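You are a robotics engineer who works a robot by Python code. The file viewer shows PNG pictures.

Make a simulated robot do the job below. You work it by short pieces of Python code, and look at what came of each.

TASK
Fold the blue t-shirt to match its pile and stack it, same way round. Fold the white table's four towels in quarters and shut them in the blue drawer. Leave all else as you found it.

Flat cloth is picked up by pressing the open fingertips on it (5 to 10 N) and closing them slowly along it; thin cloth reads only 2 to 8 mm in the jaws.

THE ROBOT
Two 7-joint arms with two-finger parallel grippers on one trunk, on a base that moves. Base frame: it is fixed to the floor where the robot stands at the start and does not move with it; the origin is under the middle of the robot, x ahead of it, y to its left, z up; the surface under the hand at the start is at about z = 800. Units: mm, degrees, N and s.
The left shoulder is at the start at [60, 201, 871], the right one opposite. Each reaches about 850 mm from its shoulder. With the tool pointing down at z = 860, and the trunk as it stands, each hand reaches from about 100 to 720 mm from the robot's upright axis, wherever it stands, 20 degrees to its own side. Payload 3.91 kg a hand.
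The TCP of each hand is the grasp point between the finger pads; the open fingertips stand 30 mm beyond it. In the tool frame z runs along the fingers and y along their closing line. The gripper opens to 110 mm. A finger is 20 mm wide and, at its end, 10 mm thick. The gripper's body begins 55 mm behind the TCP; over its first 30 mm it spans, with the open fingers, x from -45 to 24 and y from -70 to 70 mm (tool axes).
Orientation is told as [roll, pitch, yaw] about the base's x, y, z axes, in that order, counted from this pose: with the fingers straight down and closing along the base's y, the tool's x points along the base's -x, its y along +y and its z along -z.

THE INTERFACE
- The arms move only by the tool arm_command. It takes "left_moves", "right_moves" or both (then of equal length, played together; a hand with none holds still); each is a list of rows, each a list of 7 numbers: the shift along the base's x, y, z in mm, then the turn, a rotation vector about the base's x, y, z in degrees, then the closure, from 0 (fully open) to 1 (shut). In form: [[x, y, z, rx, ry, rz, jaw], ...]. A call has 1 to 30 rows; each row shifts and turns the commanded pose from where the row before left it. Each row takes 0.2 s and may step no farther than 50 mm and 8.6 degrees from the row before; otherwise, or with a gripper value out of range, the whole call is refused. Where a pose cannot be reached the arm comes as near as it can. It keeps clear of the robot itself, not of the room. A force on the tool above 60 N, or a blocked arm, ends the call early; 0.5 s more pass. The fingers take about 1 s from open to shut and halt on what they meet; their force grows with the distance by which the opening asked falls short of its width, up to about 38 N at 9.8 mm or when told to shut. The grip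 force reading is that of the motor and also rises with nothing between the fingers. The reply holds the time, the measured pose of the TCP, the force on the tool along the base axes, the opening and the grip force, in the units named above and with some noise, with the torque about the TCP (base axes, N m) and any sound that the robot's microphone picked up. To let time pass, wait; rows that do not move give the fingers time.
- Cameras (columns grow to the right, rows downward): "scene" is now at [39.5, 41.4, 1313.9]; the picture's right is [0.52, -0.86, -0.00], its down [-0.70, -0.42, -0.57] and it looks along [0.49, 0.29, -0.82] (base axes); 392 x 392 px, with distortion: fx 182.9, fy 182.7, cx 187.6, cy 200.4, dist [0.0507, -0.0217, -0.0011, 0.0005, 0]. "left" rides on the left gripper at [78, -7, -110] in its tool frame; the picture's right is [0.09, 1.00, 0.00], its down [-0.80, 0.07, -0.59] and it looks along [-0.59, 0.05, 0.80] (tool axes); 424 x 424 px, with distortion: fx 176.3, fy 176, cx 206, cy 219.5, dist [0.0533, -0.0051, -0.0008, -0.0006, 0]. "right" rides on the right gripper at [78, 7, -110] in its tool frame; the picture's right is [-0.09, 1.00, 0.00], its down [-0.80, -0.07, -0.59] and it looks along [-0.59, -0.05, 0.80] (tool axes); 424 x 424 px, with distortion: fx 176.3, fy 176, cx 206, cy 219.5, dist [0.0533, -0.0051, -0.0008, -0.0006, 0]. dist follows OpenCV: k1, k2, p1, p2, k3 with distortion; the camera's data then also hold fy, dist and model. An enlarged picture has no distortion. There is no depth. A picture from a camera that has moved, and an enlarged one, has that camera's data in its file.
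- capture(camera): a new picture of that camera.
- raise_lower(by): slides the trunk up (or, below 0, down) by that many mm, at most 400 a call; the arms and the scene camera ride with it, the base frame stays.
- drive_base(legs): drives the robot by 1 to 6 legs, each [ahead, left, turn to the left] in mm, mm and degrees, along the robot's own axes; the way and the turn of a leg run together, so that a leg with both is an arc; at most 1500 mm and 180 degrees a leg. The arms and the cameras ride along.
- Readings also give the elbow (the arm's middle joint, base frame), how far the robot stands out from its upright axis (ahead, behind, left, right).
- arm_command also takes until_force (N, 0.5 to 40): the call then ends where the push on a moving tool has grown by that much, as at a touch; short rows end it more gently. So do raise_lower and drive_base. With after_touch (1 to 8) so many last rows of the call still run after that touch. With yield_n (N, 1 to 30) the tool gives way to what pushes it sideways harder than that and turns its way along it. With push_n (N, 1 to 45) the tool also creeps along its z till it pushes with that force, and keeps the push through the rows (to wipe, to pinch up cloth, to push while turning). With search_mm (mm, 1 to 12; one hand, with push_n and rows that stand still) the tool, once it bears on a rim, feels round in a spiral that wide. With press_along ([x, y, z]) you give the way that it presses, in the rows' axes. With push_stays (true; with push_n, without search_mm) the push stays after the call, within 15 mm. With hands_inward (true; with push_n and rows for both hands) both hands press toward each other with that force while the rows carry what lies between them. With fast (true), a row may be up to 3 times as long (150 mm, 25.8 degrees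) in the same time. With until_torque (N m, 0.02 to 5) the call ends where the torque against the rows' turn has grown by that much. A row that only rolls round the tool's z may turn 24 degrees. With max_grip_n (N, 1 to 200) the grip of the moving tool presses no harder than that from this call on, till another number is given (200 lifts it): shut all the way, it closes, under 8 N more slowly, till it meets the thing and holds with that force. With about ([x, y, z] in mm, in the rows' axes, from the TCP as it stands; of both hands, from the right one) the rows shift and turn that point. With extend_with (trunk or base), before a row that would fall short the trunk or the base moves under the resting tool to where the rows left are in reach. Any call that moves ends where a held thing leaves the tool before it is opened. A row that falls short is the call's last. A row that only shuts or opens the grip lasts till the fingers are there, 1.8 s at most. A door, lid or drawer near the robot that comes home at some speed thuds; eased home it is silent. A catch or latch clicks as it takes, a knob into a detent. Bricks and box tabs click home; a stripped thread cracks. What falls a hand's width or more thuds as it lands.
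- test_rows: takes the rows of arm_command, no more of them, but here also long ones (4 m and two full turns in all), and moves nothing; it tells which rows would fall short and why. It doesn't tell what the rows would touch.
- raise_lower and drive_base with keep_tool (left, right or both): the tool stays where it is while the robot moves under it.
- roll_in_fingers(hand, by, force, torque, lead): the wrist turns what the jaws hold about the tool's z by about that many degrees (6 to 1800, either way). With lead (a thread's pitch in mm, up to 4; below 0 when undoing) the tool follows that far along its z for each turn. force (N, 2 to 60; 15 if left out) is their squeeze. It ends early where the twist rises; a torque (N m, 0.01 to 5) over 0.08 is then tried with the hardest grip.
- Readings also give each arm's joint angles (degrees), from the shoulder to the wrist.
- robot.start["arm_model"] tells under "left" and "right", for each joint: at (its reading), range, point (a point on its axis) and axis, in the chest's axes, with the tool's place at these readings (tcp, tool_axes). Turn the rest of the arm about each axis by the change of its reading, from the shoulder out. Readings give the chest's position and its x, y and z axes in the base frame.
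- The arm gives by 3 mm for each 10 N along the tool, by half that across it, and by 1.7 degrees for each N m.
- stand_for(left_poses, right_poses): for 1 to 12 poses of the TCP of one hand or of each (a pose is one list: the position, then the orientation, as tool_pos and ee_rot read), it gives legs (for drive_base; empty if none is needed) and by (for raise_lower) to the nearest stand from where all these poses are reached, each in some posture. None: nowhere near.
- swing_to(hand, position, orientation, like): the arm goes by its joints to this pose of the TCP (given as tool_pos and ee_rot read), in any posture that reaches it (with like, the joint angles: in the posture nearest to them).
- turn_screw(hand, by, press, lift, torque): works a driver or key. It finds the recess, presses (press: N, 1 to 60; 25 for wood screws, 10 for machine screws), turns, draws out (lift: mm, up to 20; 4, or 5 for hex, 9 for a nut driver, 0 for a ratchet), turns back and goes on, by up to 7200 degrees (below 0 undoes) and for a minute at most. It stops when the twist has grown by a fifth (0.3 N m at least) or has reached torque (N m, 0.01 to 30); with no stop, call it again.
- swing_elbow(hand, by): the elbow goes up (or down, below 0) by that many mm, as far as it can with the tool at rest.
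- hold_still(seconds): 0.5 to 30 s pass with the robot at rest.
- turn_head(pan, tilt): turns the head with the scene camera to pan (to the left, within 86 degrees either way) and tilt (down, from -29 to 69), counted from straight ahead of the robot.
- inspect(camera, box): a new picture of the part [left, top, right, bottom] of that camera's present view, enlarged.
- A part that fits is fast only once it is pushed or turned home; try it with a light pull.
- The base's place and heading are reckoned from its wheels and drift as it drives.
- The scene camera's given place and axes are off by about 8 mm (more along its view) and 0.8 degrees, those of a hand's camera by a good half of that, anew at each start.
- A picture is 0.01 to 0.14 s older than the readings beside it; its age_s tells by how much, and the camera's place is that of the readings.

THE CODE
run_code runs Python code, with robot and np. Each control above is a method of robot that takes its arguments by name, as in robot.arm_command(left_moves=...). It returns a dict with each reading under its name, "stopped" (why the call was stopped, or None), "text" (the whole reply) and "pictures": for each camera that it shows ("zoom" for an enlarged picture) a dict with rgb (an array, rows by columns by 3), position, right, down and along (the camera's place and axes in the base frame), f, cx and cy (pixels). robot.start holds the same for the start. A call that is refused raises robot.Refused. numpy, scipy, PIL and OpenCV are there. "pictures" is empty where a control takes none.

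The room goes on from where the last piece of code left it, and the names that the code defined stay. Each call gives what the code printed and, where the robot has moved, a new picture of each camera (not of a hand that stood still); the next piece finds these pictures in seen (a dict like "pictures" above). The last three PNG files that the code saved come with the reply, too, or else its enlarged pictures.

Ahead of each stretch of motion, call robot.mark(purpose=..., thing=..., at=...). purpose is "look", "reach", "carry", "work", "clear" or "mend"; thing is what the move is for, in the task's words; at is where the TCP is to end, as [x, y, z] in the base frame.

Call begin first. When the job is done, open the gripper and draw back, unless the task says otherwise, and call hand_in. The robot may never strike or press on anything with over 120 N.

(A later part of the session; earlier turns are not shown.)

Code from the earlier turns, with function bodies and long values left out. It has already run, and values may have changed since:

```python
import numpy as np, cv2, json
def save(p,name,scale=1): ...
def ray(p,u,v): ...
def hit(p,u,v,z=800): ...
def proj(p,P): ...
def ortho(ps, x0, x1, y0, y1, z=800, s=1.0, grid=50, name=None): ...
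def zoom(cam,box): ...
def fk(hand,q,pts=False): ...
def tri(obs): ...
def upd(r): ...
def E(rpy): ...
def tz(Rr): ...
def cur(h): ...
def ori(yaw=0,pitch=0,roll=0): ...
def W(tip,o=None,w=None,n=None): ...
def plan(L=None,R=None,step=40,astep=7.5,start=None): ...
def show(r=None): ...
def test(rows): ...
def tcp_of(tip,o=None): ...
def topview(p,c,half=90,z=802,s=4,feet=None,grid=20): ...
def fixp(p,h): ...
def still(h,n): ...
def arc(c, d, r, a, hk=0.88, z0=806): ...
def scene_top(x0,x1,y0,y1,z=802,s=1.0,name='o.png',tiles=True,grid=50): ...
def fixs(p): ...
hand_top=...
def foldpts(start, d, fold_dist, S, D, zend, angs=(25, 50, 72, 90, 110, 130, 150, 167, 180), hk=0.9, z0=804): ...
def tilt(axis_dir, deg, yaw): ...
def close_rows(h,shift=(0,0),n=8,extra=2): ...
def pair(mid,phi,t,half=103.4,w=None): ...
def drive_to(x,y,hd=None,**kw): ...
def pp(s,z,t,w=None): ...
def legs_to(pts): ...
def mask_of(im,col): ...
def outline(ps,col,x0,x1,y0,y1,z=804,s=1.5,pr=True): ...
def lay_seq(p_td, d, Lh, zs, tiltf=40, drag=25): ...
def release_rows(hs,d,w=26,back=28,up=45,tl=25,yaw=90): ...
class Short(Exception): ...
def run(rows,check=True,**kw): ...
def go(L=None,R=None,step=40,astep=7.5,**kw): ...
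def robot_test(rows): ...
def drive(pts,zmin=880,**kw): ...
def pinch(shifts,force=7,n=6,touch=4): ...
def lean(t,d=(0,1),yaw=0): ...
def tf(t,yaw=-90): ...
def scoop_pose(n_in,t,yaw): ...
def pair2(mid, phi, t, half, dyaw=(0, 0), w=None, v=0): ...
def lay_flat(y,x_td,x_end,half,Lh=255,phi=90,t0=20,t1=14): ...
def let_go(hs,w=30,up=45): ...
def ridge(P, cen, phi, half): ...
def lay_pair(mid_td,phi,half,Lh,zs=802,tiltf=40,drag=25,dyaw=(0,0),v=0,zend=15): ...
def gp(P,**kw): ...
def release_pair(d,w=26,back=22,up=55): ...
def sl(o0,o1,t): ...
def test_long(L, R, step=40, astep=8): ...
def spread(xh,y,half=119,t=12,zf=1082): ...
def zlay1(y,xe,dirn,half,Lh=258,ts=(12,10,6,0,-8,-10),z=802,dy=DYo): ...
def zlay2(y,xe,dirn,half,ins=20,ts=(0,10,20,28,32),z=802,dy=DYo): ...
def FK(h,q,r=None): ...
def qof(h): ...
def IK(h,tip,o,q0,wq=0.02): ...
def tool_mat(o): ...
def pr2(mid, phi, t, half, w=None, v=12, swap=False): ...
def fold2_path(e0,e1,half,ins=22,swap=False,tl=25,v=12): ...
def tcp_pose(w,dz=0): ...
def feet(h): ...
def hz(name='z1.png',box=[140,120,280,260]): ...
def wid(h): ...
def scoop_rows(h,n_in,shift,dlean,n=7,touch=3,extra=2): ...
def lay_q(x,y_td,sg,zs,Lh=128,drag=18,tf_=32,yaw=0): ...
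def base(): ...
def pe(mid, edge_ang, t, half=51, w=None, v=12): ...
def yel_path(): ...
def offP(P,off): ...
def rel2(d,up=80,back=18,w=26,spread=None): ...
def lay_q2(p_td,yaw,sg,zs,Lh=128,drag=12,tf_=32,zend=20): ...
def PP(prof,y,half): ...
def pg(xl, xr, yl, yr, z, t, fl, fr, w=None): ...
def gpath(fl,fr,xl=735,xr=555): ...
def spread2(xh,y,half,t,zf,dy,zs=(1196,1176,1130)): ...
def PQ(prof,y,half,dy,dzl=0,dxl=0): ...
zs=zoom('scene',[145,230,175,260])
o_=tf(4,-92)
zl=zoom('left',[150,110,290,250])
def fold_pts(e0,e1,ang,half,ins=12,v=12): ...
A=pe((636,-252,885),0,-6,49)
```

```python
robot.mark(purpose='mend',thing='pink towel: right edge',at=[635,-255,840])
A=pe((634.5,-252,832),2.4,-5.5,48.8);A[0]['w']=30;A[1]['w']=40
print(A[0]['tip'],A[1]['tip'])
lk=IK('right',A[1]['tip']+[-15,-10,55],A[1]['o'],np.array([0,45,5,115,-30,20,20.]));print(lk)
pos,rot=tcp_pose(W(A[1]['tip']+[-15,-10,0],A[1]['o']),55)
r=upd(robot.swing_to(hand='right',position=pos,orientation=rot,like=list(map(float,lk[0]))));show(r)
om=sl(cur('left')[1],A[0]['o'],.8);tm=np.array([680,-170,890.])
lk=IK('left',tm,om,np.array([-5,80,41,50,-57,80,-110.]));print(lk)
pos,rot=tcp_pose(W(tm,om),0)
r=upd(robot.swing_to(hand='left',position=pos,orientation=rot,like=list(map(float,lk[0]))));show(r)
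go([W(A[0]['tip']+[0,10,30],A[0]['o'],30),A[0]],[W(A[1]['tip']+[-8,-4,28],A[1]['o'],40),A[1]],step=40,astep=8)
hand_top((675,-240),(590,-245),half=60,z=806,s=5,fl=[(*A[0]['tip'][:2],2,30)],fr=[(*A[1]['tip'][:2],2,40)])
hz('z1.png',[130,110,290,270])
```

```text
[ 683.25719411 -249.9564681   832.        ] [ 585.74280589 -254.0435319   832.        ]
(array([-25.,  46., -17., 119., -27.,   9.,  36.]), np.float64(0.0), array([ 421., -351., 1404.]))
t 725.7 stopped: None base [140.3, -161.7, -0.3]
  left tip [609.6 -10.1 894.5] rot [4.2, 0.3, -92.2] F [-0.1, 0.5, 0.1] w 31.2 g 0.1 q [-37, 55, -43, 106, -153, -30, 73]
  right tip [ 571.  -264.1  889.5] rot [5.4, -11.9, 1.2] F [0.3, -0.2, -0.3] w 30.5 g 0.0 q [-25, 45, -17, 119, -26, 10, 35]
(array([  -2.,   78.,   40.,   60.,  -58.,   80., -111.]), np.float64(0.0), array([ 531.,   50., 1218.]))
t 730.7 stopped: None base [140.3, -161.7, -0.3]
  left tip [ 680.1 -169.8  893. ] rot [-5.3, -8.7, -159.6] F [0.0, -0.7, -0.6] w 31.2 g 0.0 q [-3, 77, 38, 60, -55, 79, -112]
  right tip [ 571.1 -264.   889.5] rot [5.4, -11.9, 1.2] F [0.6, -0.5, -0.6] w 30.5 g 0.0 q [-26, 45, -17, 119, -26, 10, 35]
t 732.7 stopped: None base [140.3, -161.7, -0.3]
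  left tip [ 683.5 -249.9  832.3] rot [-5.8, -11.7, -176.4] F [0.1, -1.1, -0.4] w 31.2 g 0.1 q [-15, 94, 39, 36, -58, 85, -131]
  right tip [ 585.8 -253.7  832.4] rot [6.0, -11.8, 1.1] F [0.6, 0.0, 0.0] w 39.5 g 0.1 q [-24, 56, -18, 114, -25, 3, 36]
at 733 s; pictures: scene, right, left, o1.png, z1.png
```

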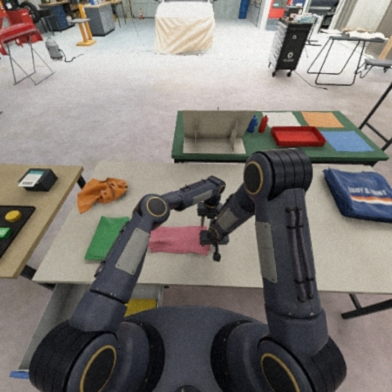

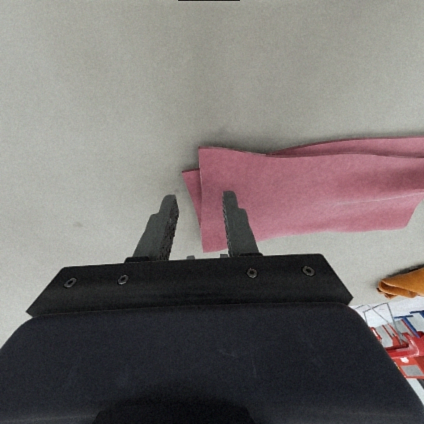

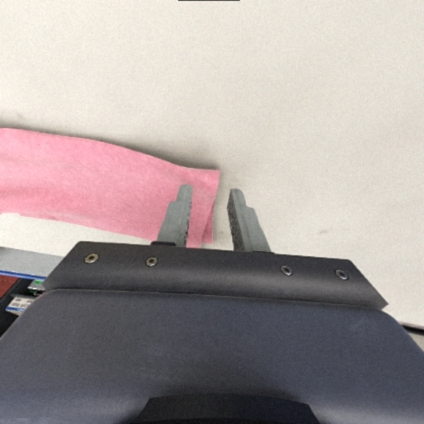

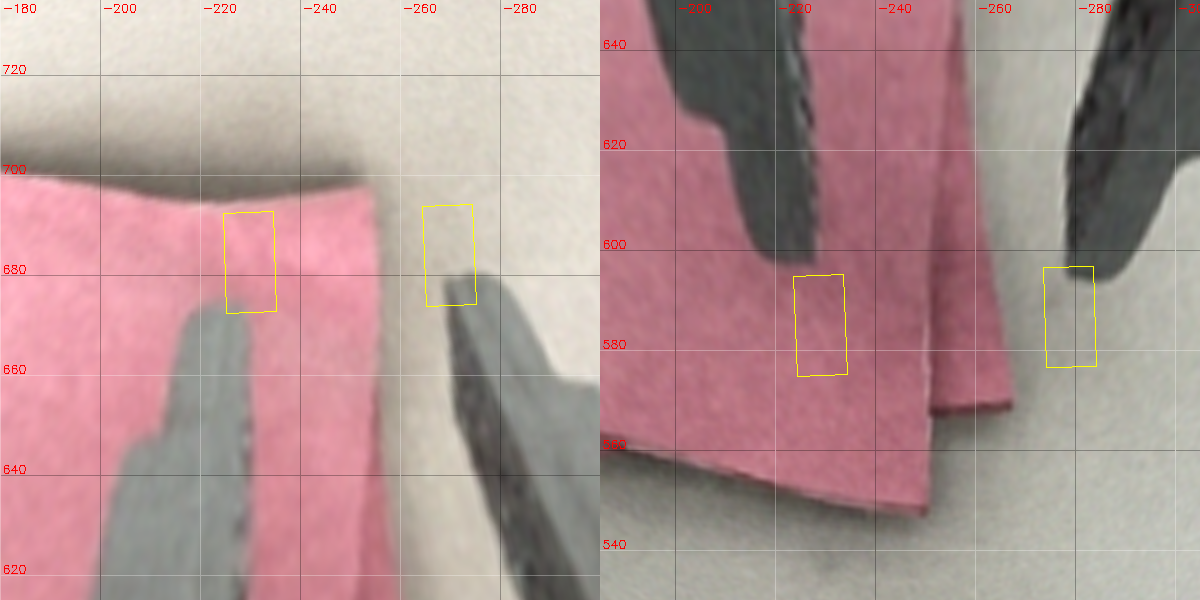

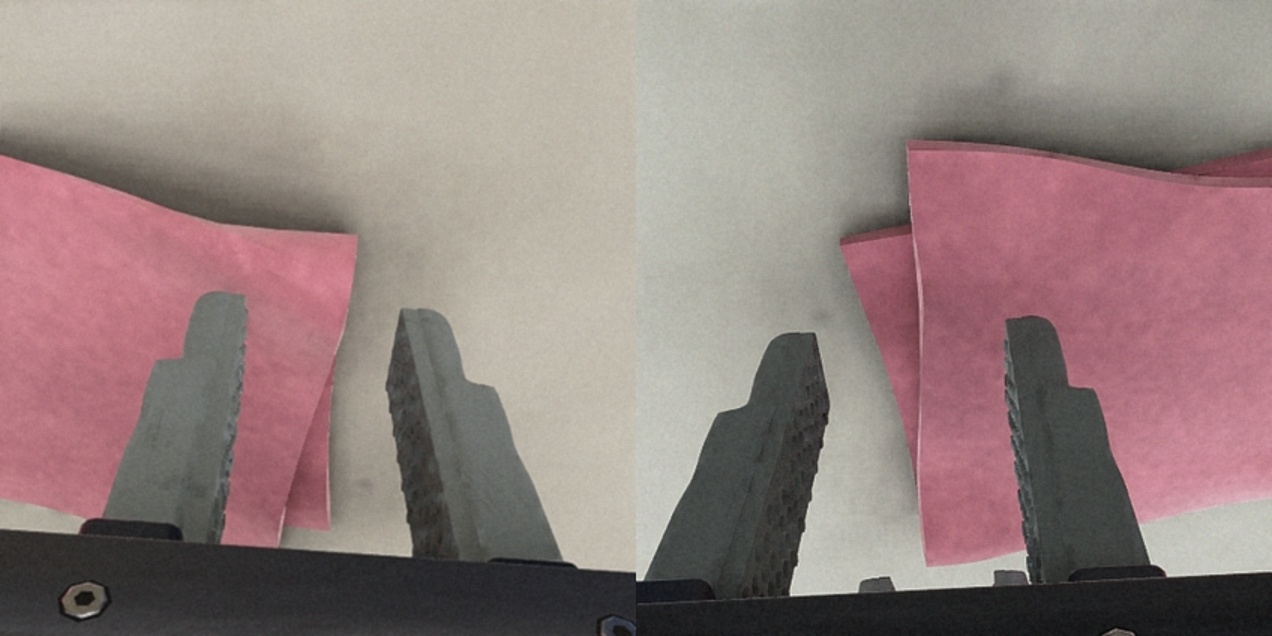

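```python
robot.mark(purpose='mend',thing='pink towel: pinch the right edge',at=[633,-242,836])
go([W((682,-249,810),A[0]['o'],30)],[W((583,-253,810),A[1]['o'],40)],step=12)
r=run({'left':scoop_rows('left',(0,1),12,6,n=7,touch=4,extra=1),'right':scoop_rows('right',(0,1),16,6,n=7,touch=4,extra=1)},push_n=7);show(r)
hz('z0.png')
if min(wid('left'),wid('right'))>1:
    robot.mark(purpose='mend',thing='pink towel: second fold',at=[630,15,850])
    go([W(cur('left')[0]+[0,5,26])],[W(cur('right')[0]+[0,5,26])],step=15)
    hz('z1.png',[130,110,290,270])
```

```text
t 733.4 stopped: None base [140.3, -161.7, -0.3]
  left tip [ 682.1 -248.8  809.5] rot [-5.4, -11.9, -176.4] F [0.5, -1.1, -0.3] w 31.2 g 0.1 q [-14, 96, 38, 35, -58, 83, -132]
  right tip [ 582.5 -253.3  810.3] rot [5.5, -11.8, 1.2] F [0.2, -0.3, -0.3] w 39.5 g 0.0 q [-24, 61, -19, 113, -25, 0, 36]
t 736.2 stopped: None base [140.3, -161.7, -0.3]
  left tip [ 680.1 -237.2  804.1] rot [-11.4, -11.7, -175.4] F [0.1, -2.2, 6.5] w 4.8 g 38.0 q [-17, 99, 36, 30, -58, 87, -132]
  right tip [ 584.3 -236.8  806.1] rot [11.7, -12.3, 0.0] F [0.5, -1.4, 6.1] w 8.0 g 6.0 q [-18, 60, -13, 112, -26, -3, 35]
t 737.6 stopped: None base [140.3, -161.7, -0.3]
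  left tip [ 680.2 -231.6  827.5] rot [-11.8, -11.6, -175.2] F [-0.1, -0.4, -0.6] w 4.8 g 37.7 q [-16, 95, 35, 35, -58, 88, -130]
  right tip [ 583.6 -231.8  830.1] rot [11.7, -12.2, 0.1] F [0.3, -0.3, -0.2] w 4.5 g 36.5 q [-19, 56, -12, 114, -26, 0, 35]
at 738 s; pictures: scene, right, left, z0.png, z1.png
```

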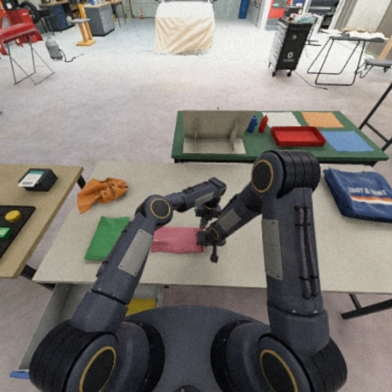

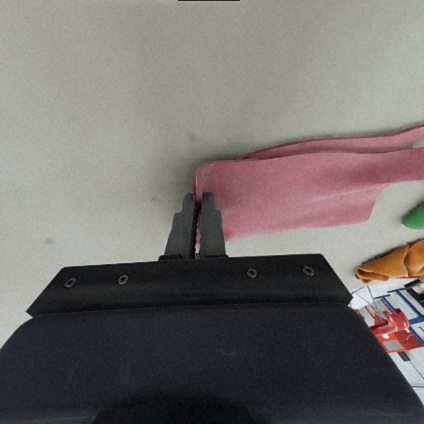

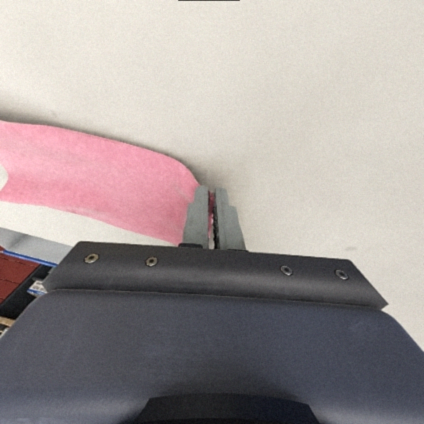

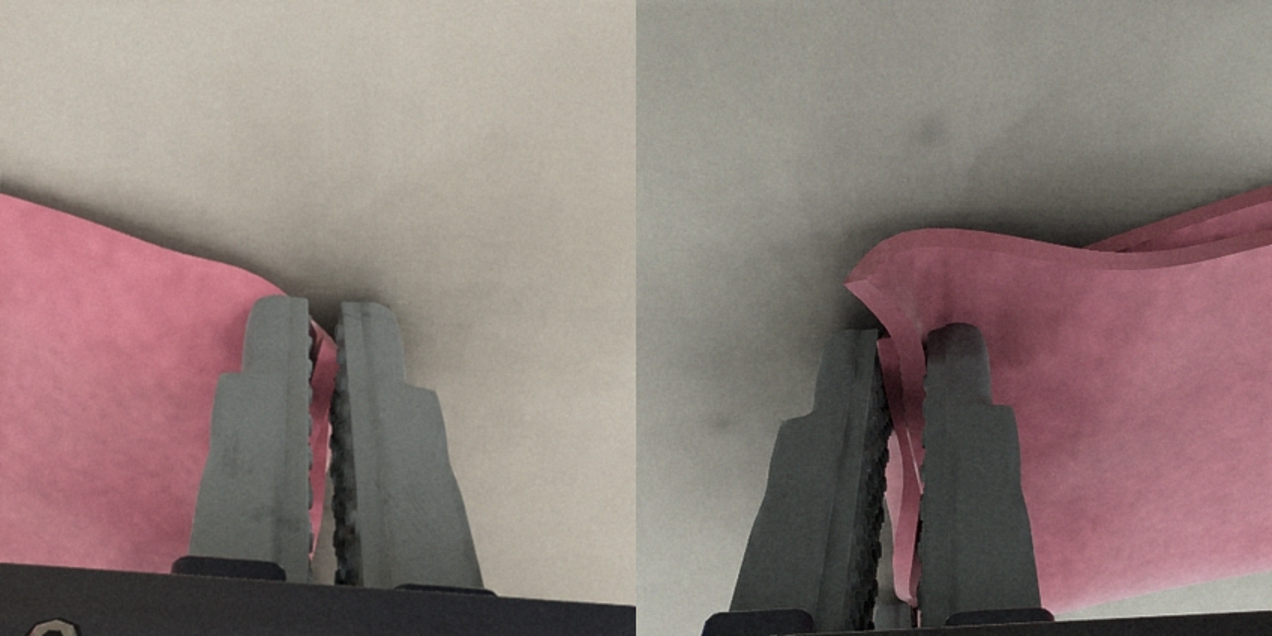

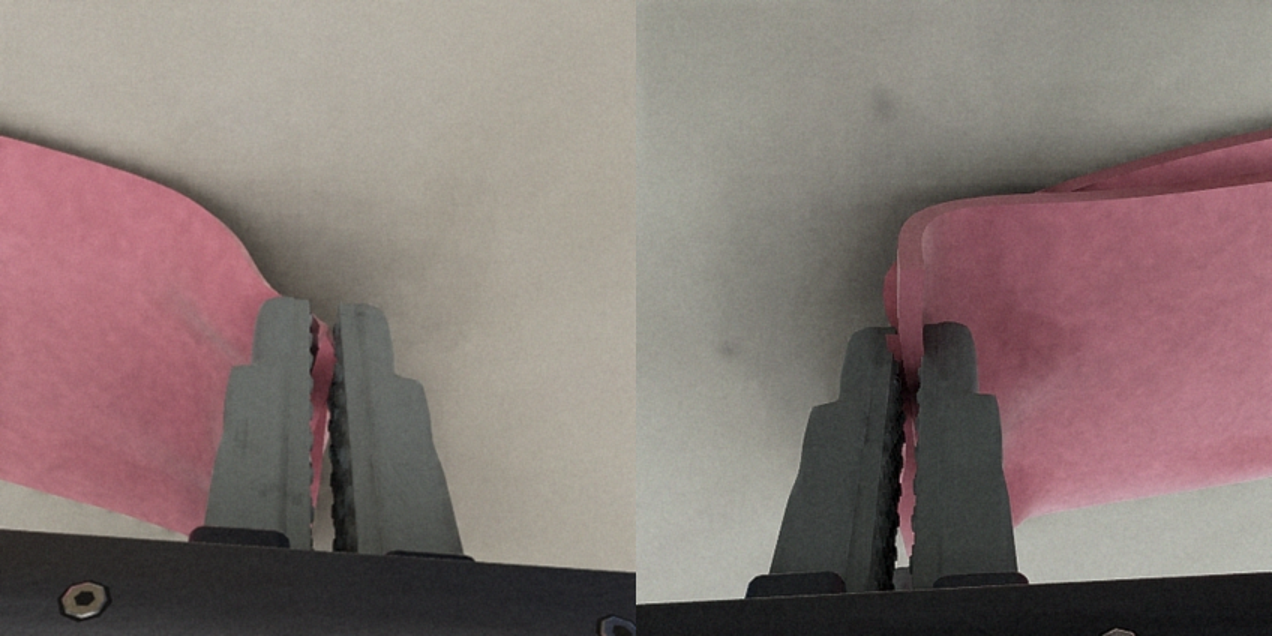

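```python
P=[pe((x,y,z),2.4,t,48.6) for x,y,z,t in [(632,-210,866,-7),(632,-182,895,-2),(633,-138,912,4),(633,-90,910,12),(634,-46,886,19),(634,-15,853,24)]]
gp(P,step=25,astep=6)
hand_top((660,-30),(600,-30),half=90,z=806,s=3.3)
hz('z1.png',[110,100,310,300])
```

```text
t 742.0 stopped: None base [140.3, -161.7, -0.3]
  left tip [682.2 -11.9 852.4] rot [24.6, -11.0, 177.5] F [-0.4, -0.5, -0.3] w 4.5 g 38.2 q [33, 75, 50, 70, -49, 69, -159]
  right tip [585.7 -15.9 852.8] rot [-24.4, -11.1, 7.4] F [0.5, 0.1, -1.4] w 4.2 g 36.6 q [-61, 86, -21, 63, -17, 60, 59]
at 742 s; pictures: scene, right, left, o1.png, z1.png
```

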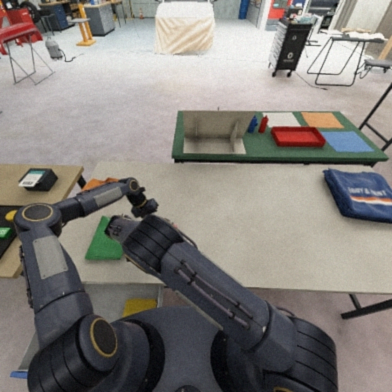

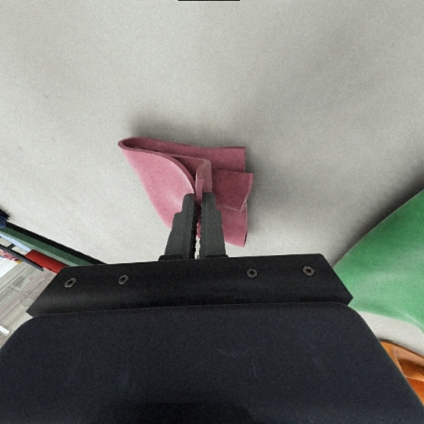

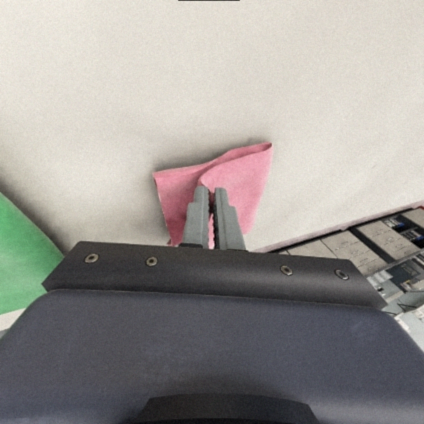

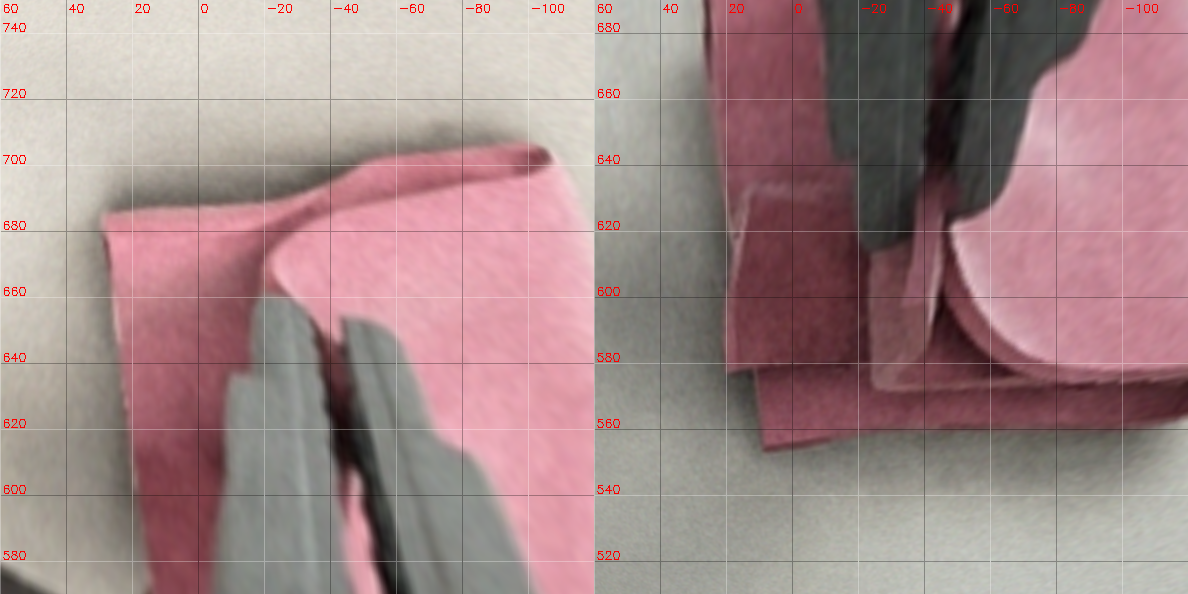

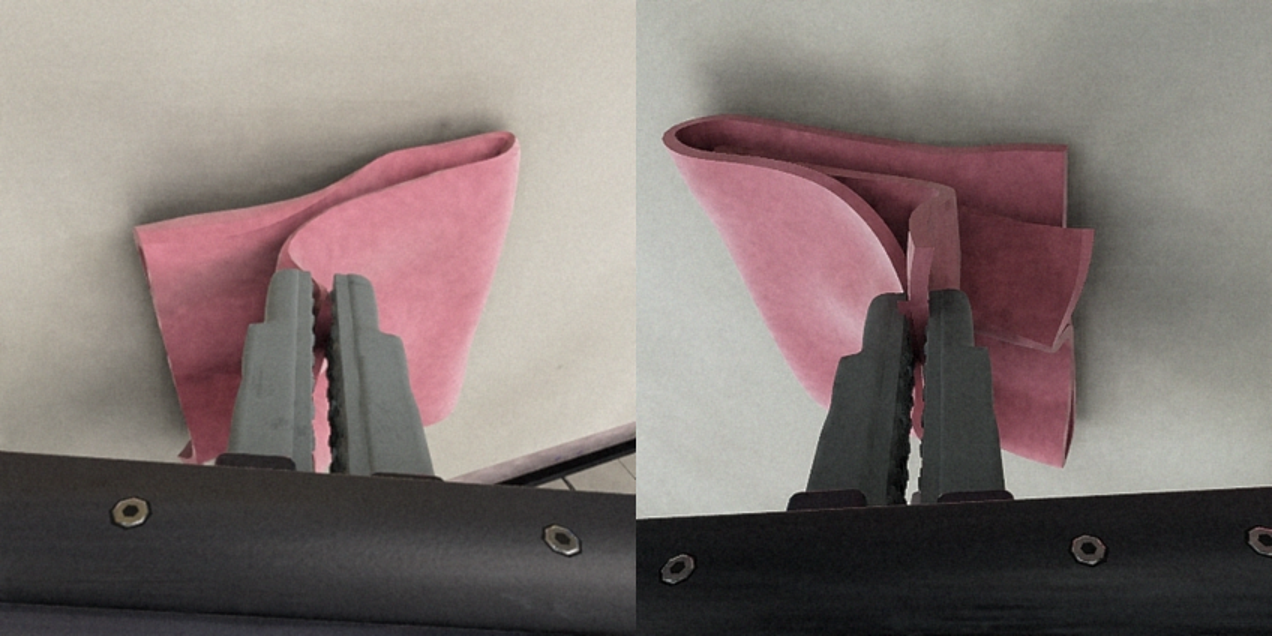

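```python
gp([pe((627,9,824),6.5,27,48.6)],step=14)
robot.mark(purpose='clear',thing='pink towel',at=[625,35,930])
go(*rel2((-0.11,0.99)),step=30,astep=7)
hand_top((635,-45),(625,-45),half=100,z=812,s=3)
hz('z1.png',[80,60,340,320])
```

```text
t 743.0 stopped: None base [140.3, -161.7, -0.3]
  left tip [675.5  14.5 824.1] rot [27.5, -10.7, -179.1] F [-0.8, -0.7, 1.2] w 4.5 g 37.8 q [38, 76, 50, 71, -49, 65, -161]
  right tip [578.4   3.7 824. ] rot [-27.7, -10.5, 11.7] F [0.6, -0.5, -0.7] w 4.5 g 37.3 q [-62, 93, -20, 56, -18, 63, 58]
t 745.7 stopped: None base [140.3, -161.7, -0.3]
  left tip [680.1  35.6 903.4] rot [5.5, -12.0, -174.7] F [0.3, -0.3, -0.4] w 29.5 g 0.0 q [26, 64, 44, 72, -53, 77, -146]
  right tip [568.3  23.  903. ] rot [-5.5, -11.7, 7.7] F [0.0, -0.5, -0.7] w 29.5 g 0.0 q [-59, 72, -15, 76, -14, 45, 55]
at 746 s; pictures: scene, right, left, o1.png, z1.png
```

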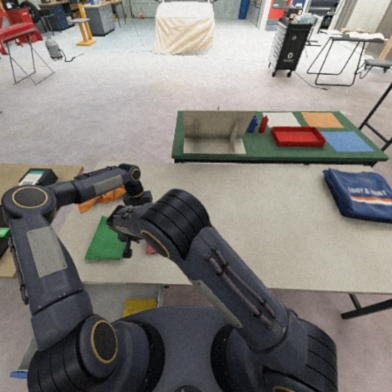

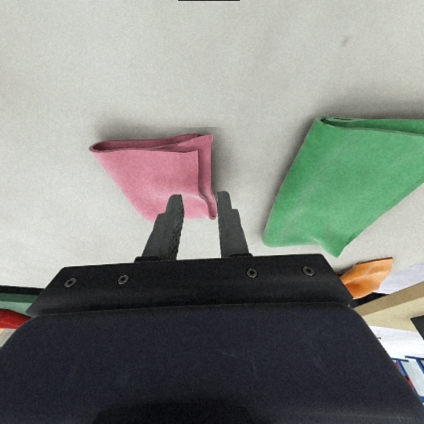

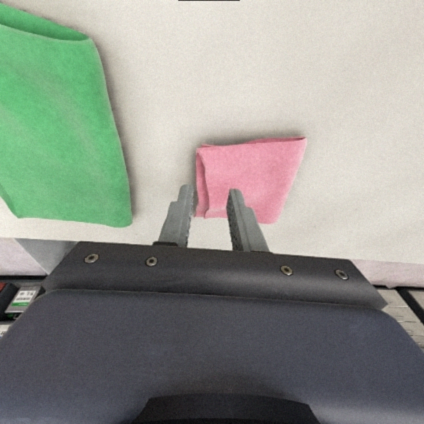

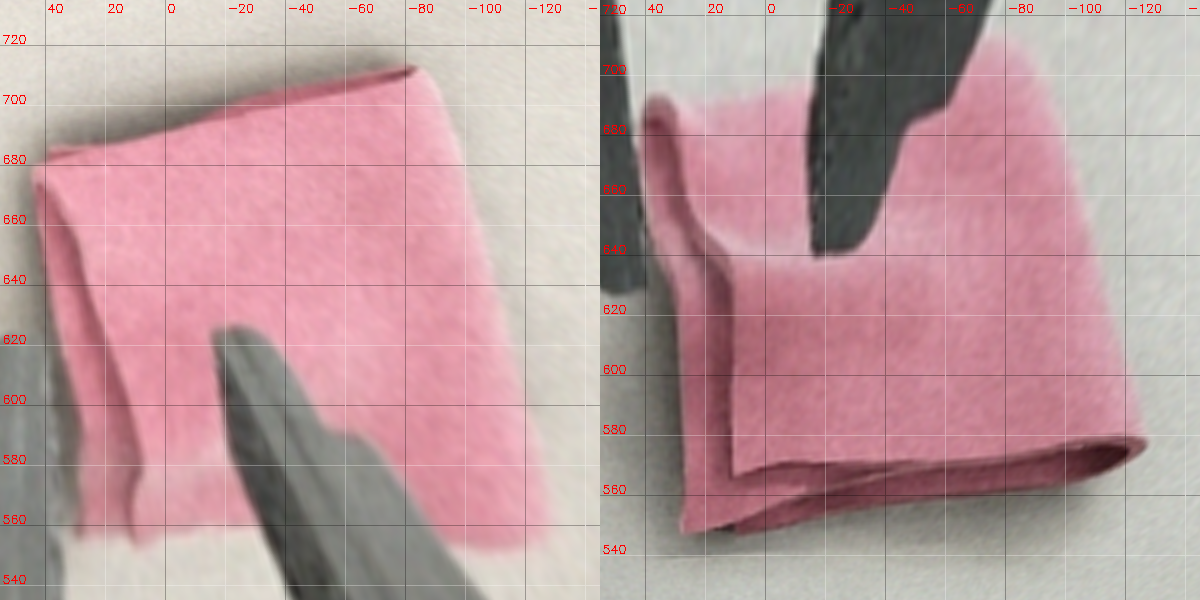

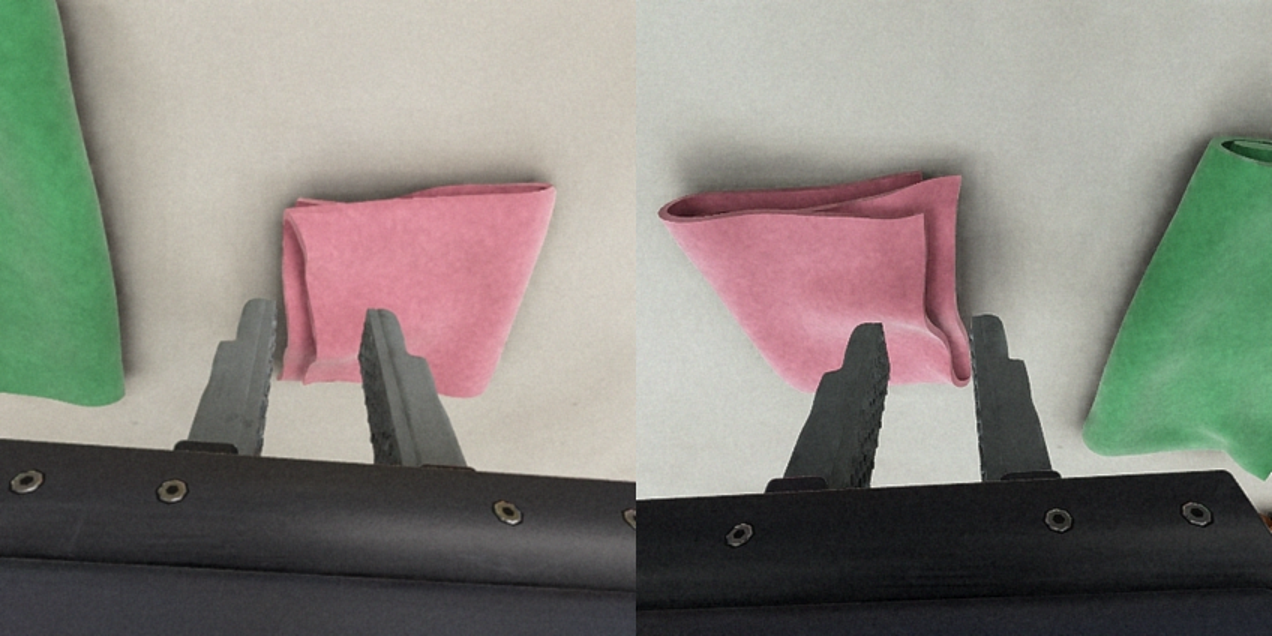

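```python
b=base()
nP=np.array([-0.977,-0.21]);nG=np.array([-1.,0.03])
def sh(ws,off): return [W(None if w['tip'] is None else w['tip']+off,w['o'],w['w']) for w in ws]
readyL=[W((b[0]+520,b[1]+130,930),ori(-95),44)];readyR=[W((b[0]+470,b[1]-140,930),ori(75),44)]
for bx,by in ((160,100),(165,60),(168,130)):
    off=np.array([b[0]-bx,b[1]-by,0])
    L=sh([W((740,207,838),scoop_pose(nG,13,-92)),W((740,207,810),scoop_pose(nG,13,-92)),W((725,207,810),scoop_pose(nG,22,-92)),W((640,207,950),scoop_pose(nG,8,-92))],off)
    R=sh([W((684,-25,838),scoop_pose(nP,13,102)),W((684,-25,810),scoop_pose(nP,13,102)),W((670,-28,810),scoop_pose(nP,22,102)),W((600,-40,950),scoop_pose(nP,8,102))],off)
    print(bx,by,test_long(readyL+L,readyR+R)[:400])
for by in (150,200):
    off=np.array([b[0]-20,b[1]-by,0])
    QG,_=lay_q2((330,372),0,-1,641,Lh=215,drag=0)
    QP,_=lay_q2((325,-8),0,1,660,Lh=126,drag=0)
    parkL=W((b[0]+330,b[1]+200,1040),ori(0));parkR=W((b[0]+330,b[1]-260,960),ori(0))
    print(by,'green',test_long([parkL]+sh(QG,off),[parkR]+[W(None)]*6)[:400])
    print(by,'pink',test_long([parkL]+[W(None)]*6,[parkR]+sh(QP,off))[:400])
```

```text
160 100 every row is in reach
165 60 every row is in reach
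168 130 every row is in reach
150 green every row is in reach
150 pink every row is in reach
200 green every row is in reach
200 pink every row is in reach
at 746 s; pictures: scene
```

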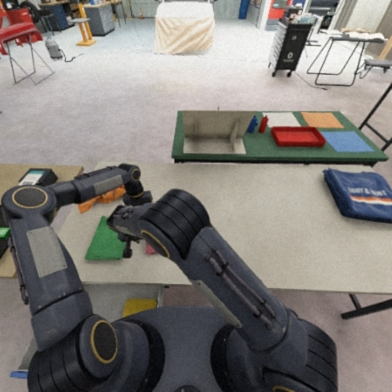

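```python
robot.mark(purpose='reach',thing='pink and green towels, folded',at=[715,90,865])
go([W((b[0]+565,b[1]+140,925),scoop_pose(nG,8,-95),44)],[W((b[0]+510,b[1]-100,925),scoop_pose(nP,8,95),44)],step=40,astep=8)
drive([(159,68,0)])
oG=scoop_pose(nG,13,-92);oPk=scoop_pose(nP,13,102)
go([W((740,207,840),oG,44)],[W((684,-25,840),oPk,44)],step=35,astep=8)
hand_top((700,207),(660,-35),half=100,z=812,s=3,fl=[(740,207,88,44)],fr=[(684,-25,102,44)])
hz('z1.png',[90,80,330,320])
```

```text
t 749.3 stopped: None base [140.3, -161.7, -0.3]
  left tip [705.4 -21.  925.7] rot [-8.2, -0.3, -94.9] F [0.1, 0.0, -0.3] w 42.5 g 0.1 q [8, 62, 28, 68, -46, 74, -63]
  right tip [ 650.3 -260.3  926. ] rot [8.1, 0.8, 95.0] F [0.6, 0.2, -0.2] w 44.5 g 0.2 q [-6, 55, 11, 82, -32, 62, -60]
t 751.4 stopped: None base [156.1, 76.1, 0.4]
  left tip [719.8 220.5 925.5] rot [-8.2, -0.3, -94.4] F [0.3, 0.0, -0.4] w 42.5 g 0.1 q [8, 62, 28, 68, -46, 74, -63]
  right tip [666.4 -19.8 926. ] rot [8.1, 0.9, 95.4] F [0.6, 0.1, 0.1] w 44.5 g 0.0 q [-6, 55, 11, 82, -32, 62, -60]
t 752.4 stopped: None base [156.2, 76.1, 0.4]
  left tip [740.  206.8 842.1] rot [-12.9, -0.1, -92.0] F [0.4, -0.1, 0.0] w 42.5 g 0.0 q [6, 77, 25, 52, -45, 76, -66]
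  right tip [683.9 -25.7 842. ] rot [13.3, 0.1, 102.3] F [0.4, 0.5, -0.5] w 44.5 g 0.0 q [-2, 69, 11, 70, -34, 64, -70]
at 752 s; pictures: scene, right, left, o1.png, z1.png
```

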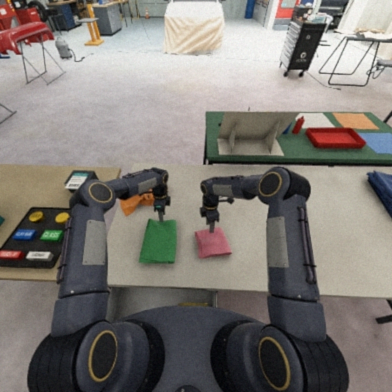

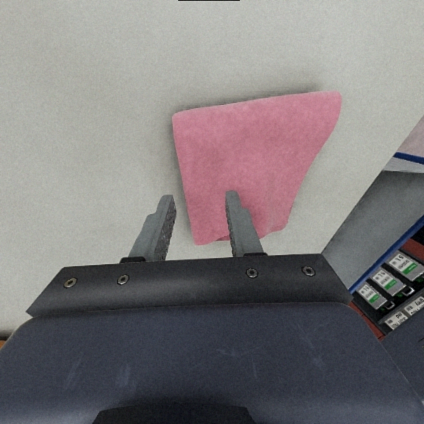

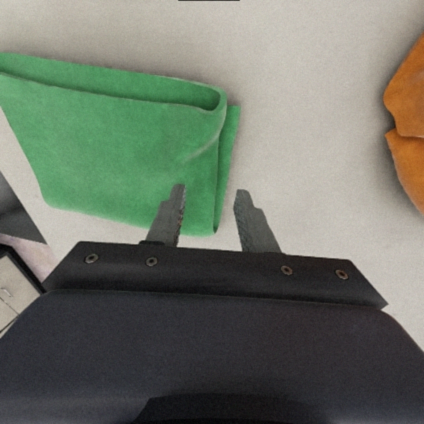

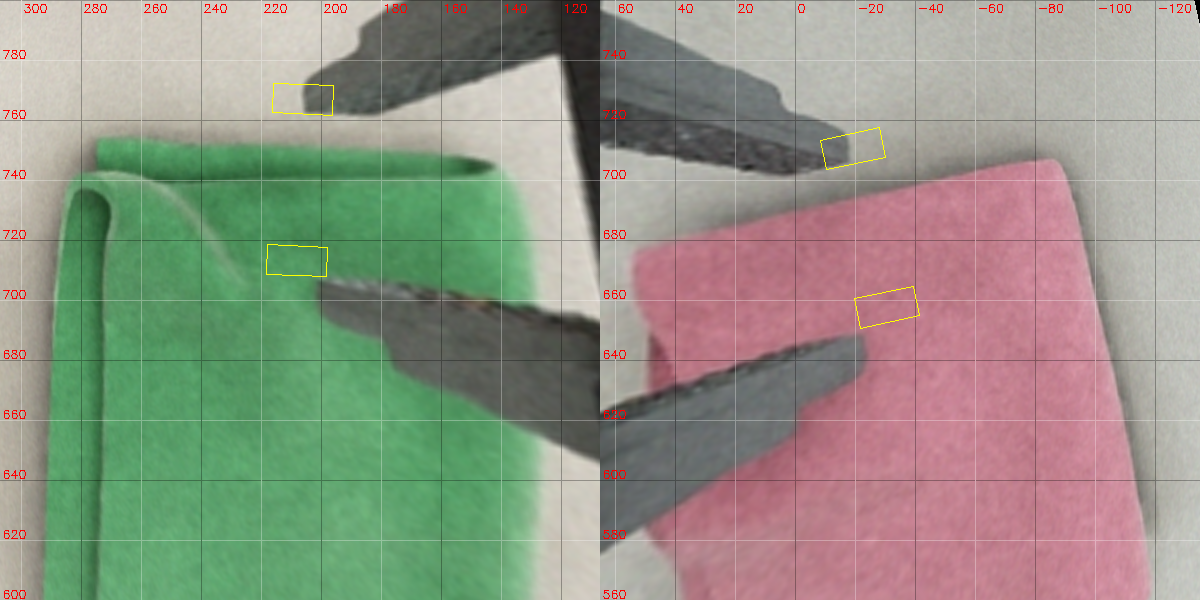

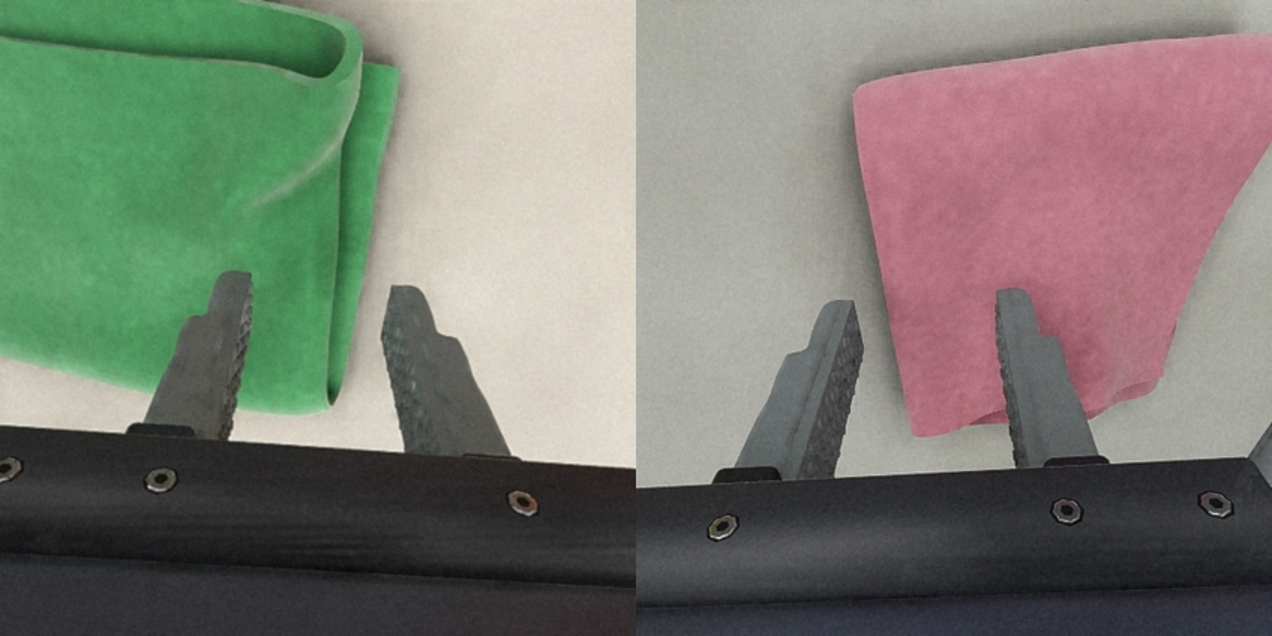

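```python
go([W((735,207,811),oG,48,n=2)],[W((680,-24,811),oPk,44,n=2)],step=20)
r=run({'left':scoop_rows('left',nG,16,9,extra=1),'right':scoop_rows('right',nP,15,9,extra=1)},push_n=7);show(r)
hz('z0.png',[130,110,290,270])
if min(wid('left'),wid('right'))>3:
    robot.mark(purpose='carry',thing='pink and green towels, folded',at=[690,90,875])
    go([W(cur('left')[0]+[-8,0,35])],[W(cur('right')[0]+[-8,-1,35])],step=15)
    hz('z1.png',[90,60,330,300])
    zs=zoom('scene',[130,185,250,275]);save(zs,'z2.png',2)
```

```text
t 753.4 stopped: None base [156.2, 76.1, 0.4]
  left tip [734.8 206.6 811.5] rot [-13.0, -0.1, -92.0] F [0.5, -0.5, 0.4] w 47.5 g 0.1 q [7, 80, 24, 52, -46, 73, -66]
  right tip [680.  -24.2 811.2] rot [12.8, 0.2, 101.7] F [0.2, 0.5, 1.1] w 44.5 g 0.1 q [-2, 72, 10, 70, -35, 60, -69]
t 756.1 stopped: None base [156.2, 76.1, 0.4]
  left tip [720.2 207.2 809.7] rot [-21.7, 0.1, -91.8] F [1.9, -0.3, 7.0] w 8.5 g 31.8 q [5, 85, 24, 42, -43, 84, -70]
  right tip [666.4 -26.9 811.2] rot [21.5, 0.0, 101.6] F [1.6, -0.3, 6.9] w 8.8 g 38.0 q [-2, 76, 10, 62, -32, 71, -72]
t 757.3 stopped: None base [156.1, 76.1, 0.4]
  left tip [710.2 206.8 841.5] rot [-22.1, 0.0, -91.8] F [0.4, -0.9, -0.8] w 8.2 g 30.7 q [6, 79, 25, 49, -42, 84, -68]
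  right tip [657.4 -27.6 842.8] rot [21.6, -0.1, 101.5] F [0.6, 0.2, -0.6] w 8.2 g 37.2 q [-2, 71, 11, 67, -31, 72, -71]
at 757 s; pictures: scene, right, left, z0.png, z1.png, z2.png
```

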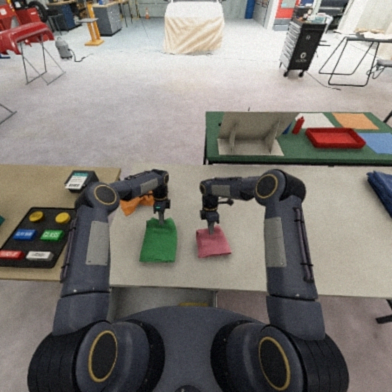

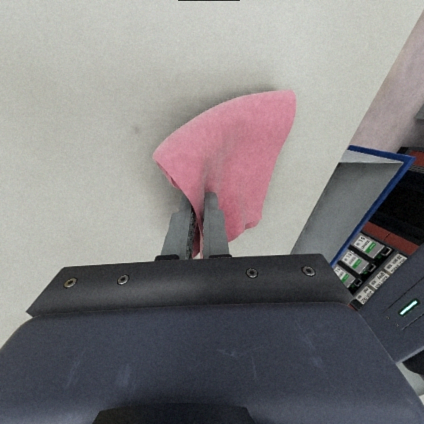

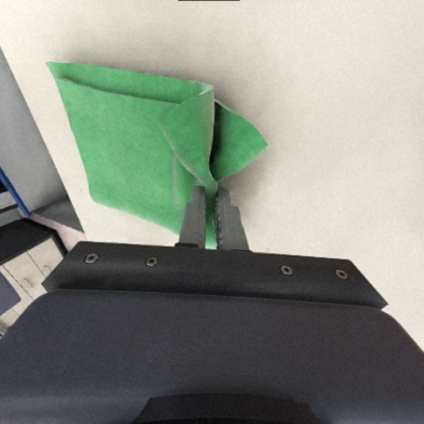

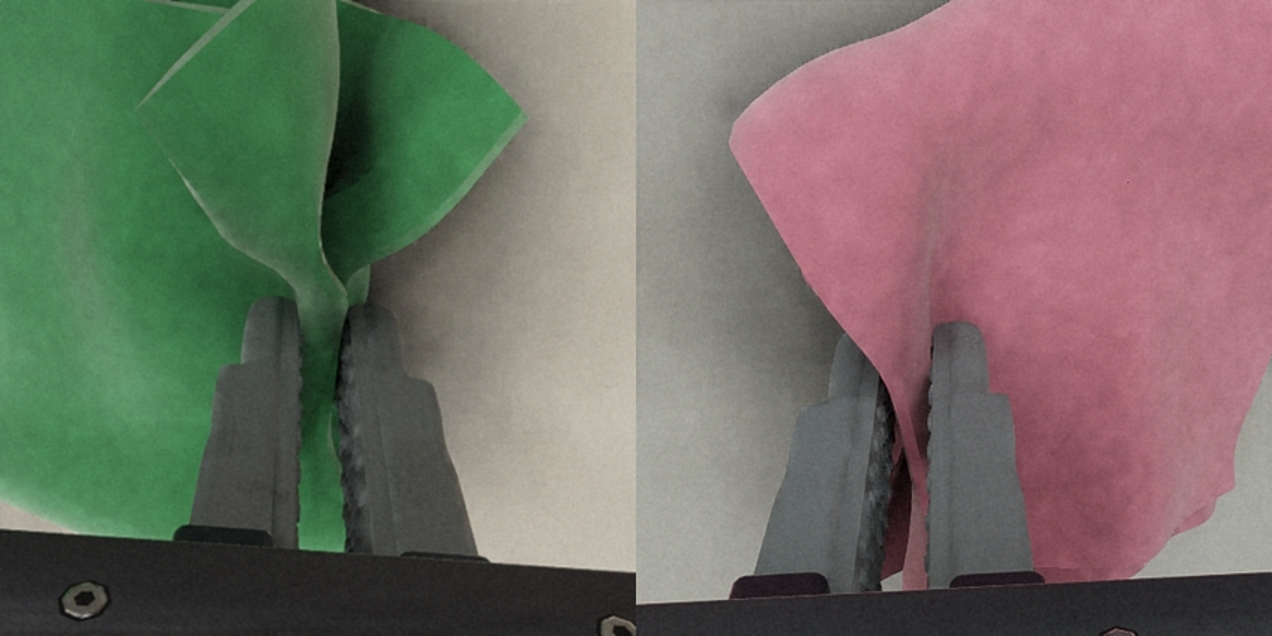

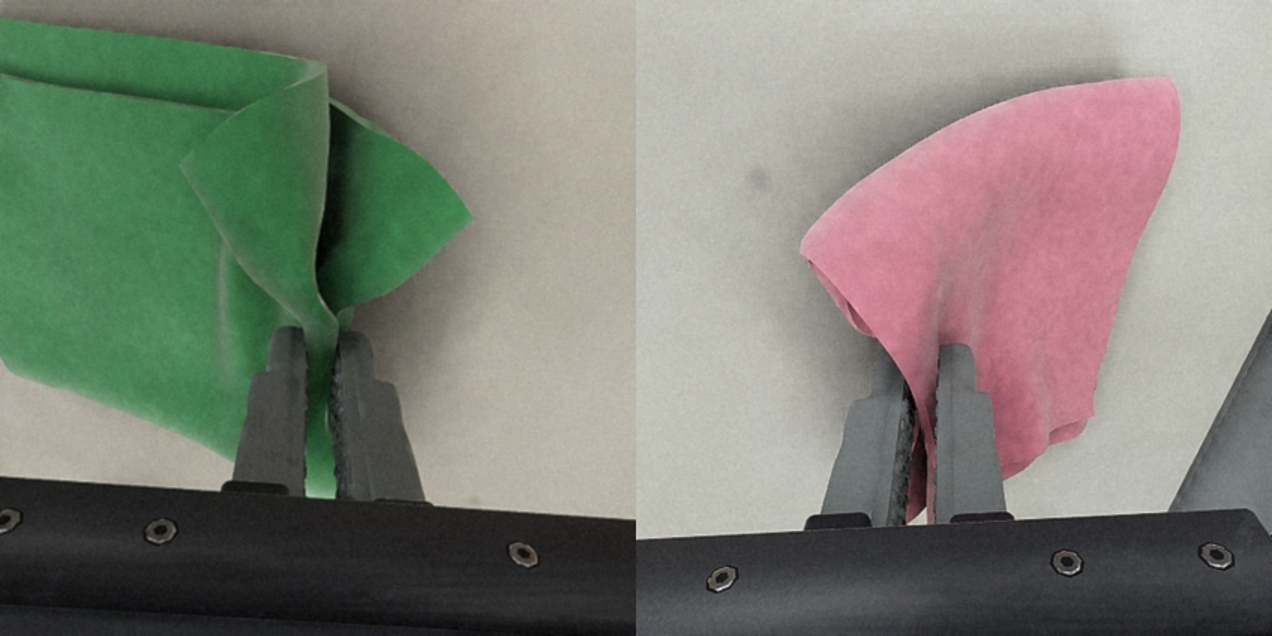

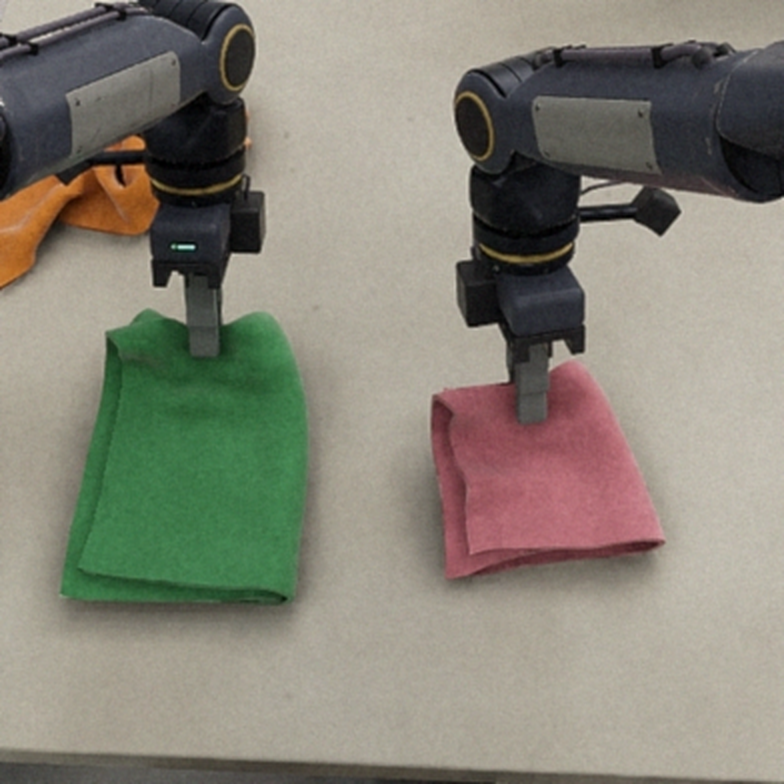

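```python
b=base()
def lay_q3(p_td,yaw,dang,zs,Lh,drag=6,tf_=30,zend=20):
    d=np.array([np.cos(np.radians(dang)),np.sin(np.radians(dang))]);tot=Lh-4+drag
    prof=[(0,Lh+20,0),(5,Lh-1,4),(27,Lh-14,9),(.36*tot,.79*Lh,.4*tf_),(.6*tot,.58*Lh,.62*tf_),(.84*tot,.32*Lh,.85*tf_),(tot,zend,tf_)]
    return [W((*(np.array(p_td)+d*s),zs+z),tilt(d,t,yaw)) for s,z,t in prof],d
Lw=[W((678,207,900),scoop_pose(nG,15,-92)),W((630,207,965),scoop_pose(nG,8,-92)),W((585,212,1020),scoop_pose(nG,2,-100)),W((540,235,1055),ori(-135)),W((b[0]+330,b[1]+190,1052),ori(-178))]
Rw=[W((640,-31,875),scoop_pose(nP,16,102)),W((615,-36,910),scoop_pose(nP,8,102)),W((585,-50,945),scoop_pose(nP,2,108)),W((545,-85,965),ori(140)),W((b[0]+330,b[1]-190,962),ori(175))]
for by in (130,170,210):
    off=np.array([b[0]-35,b[1]-by,0])
    QG,dG=lay_q3((305,368),-180,-90,641,Lh=215,drag=2)
    QP,dP=lay_q3((310,-8),180,90,658,Lh=126,drag=0)
    print(by,'pink',test_long(Lw+[W(None)]*7,Rw+sh(QP,off))[:400])
    print(by,'green',test_long(Lw+sh(QG,off),Rw+[W(None)]*7)[:400])
```

```text
130 pink every row is in reach
130 green every row is in reach
170 pink every row is in reach
170 green every row is in reach
210 pink every row is in reach
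210 green every row is in reach
at 757 s; pictures: scene
```

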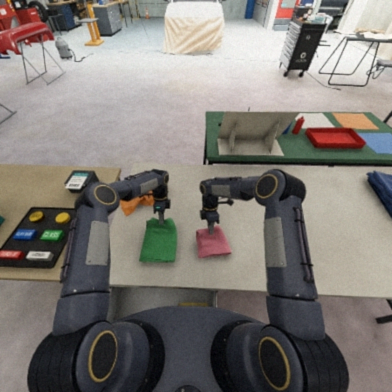

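```python
robot.mark(purpose='carry',thing='pink and green towels, folded',at=[365,170,1030])
go(Lw,Rw,step=30,astep=7)
drive([(36,170,0)])
scene_top(200,480,-80,420,z=646,s=2)
hz('z1.png',[60,20,360,320])
```

```text
t 762.2 stopped: None base [156.2, 76.1, 0.4]
  left tip [ 485.8  266.1 1052.8] rot [-0.2, 0.1, -178.3] F [0.1, 0.1, -0.8] w 7.5 g 27.8 q [39, 13, 57, 124, -35, 60, -140]
  right tip [ 485.5 -114.6  962.7] rot [0.3, 0.1, 175.0] F [0.1, 0.2, -0.7] w 8.0 g 36.7 q [16, 22, 25, 131, -47, 42, -128]
t 764.1 stopped: None base [36.6, 169.0, -0.1]
  left tip [ 367.5  357.6 1052.7] rot [-0.1, 0.1, -178.8] F [0.2, 0.6, -0.7] w 7.5 g 28.0 q [39, 13, 57, 124, -35, 60, -140]
  right tip [362.  -22.4 962.4] rot [0.1, 0.2, 174.3] F [0.7, 0.2, -0.9] w 8.0 g 36.7 q [16, 22, 25, 131, -47, 42, -128]
at 766 s; pictures: scene, right, left, o.png, z1.png
```

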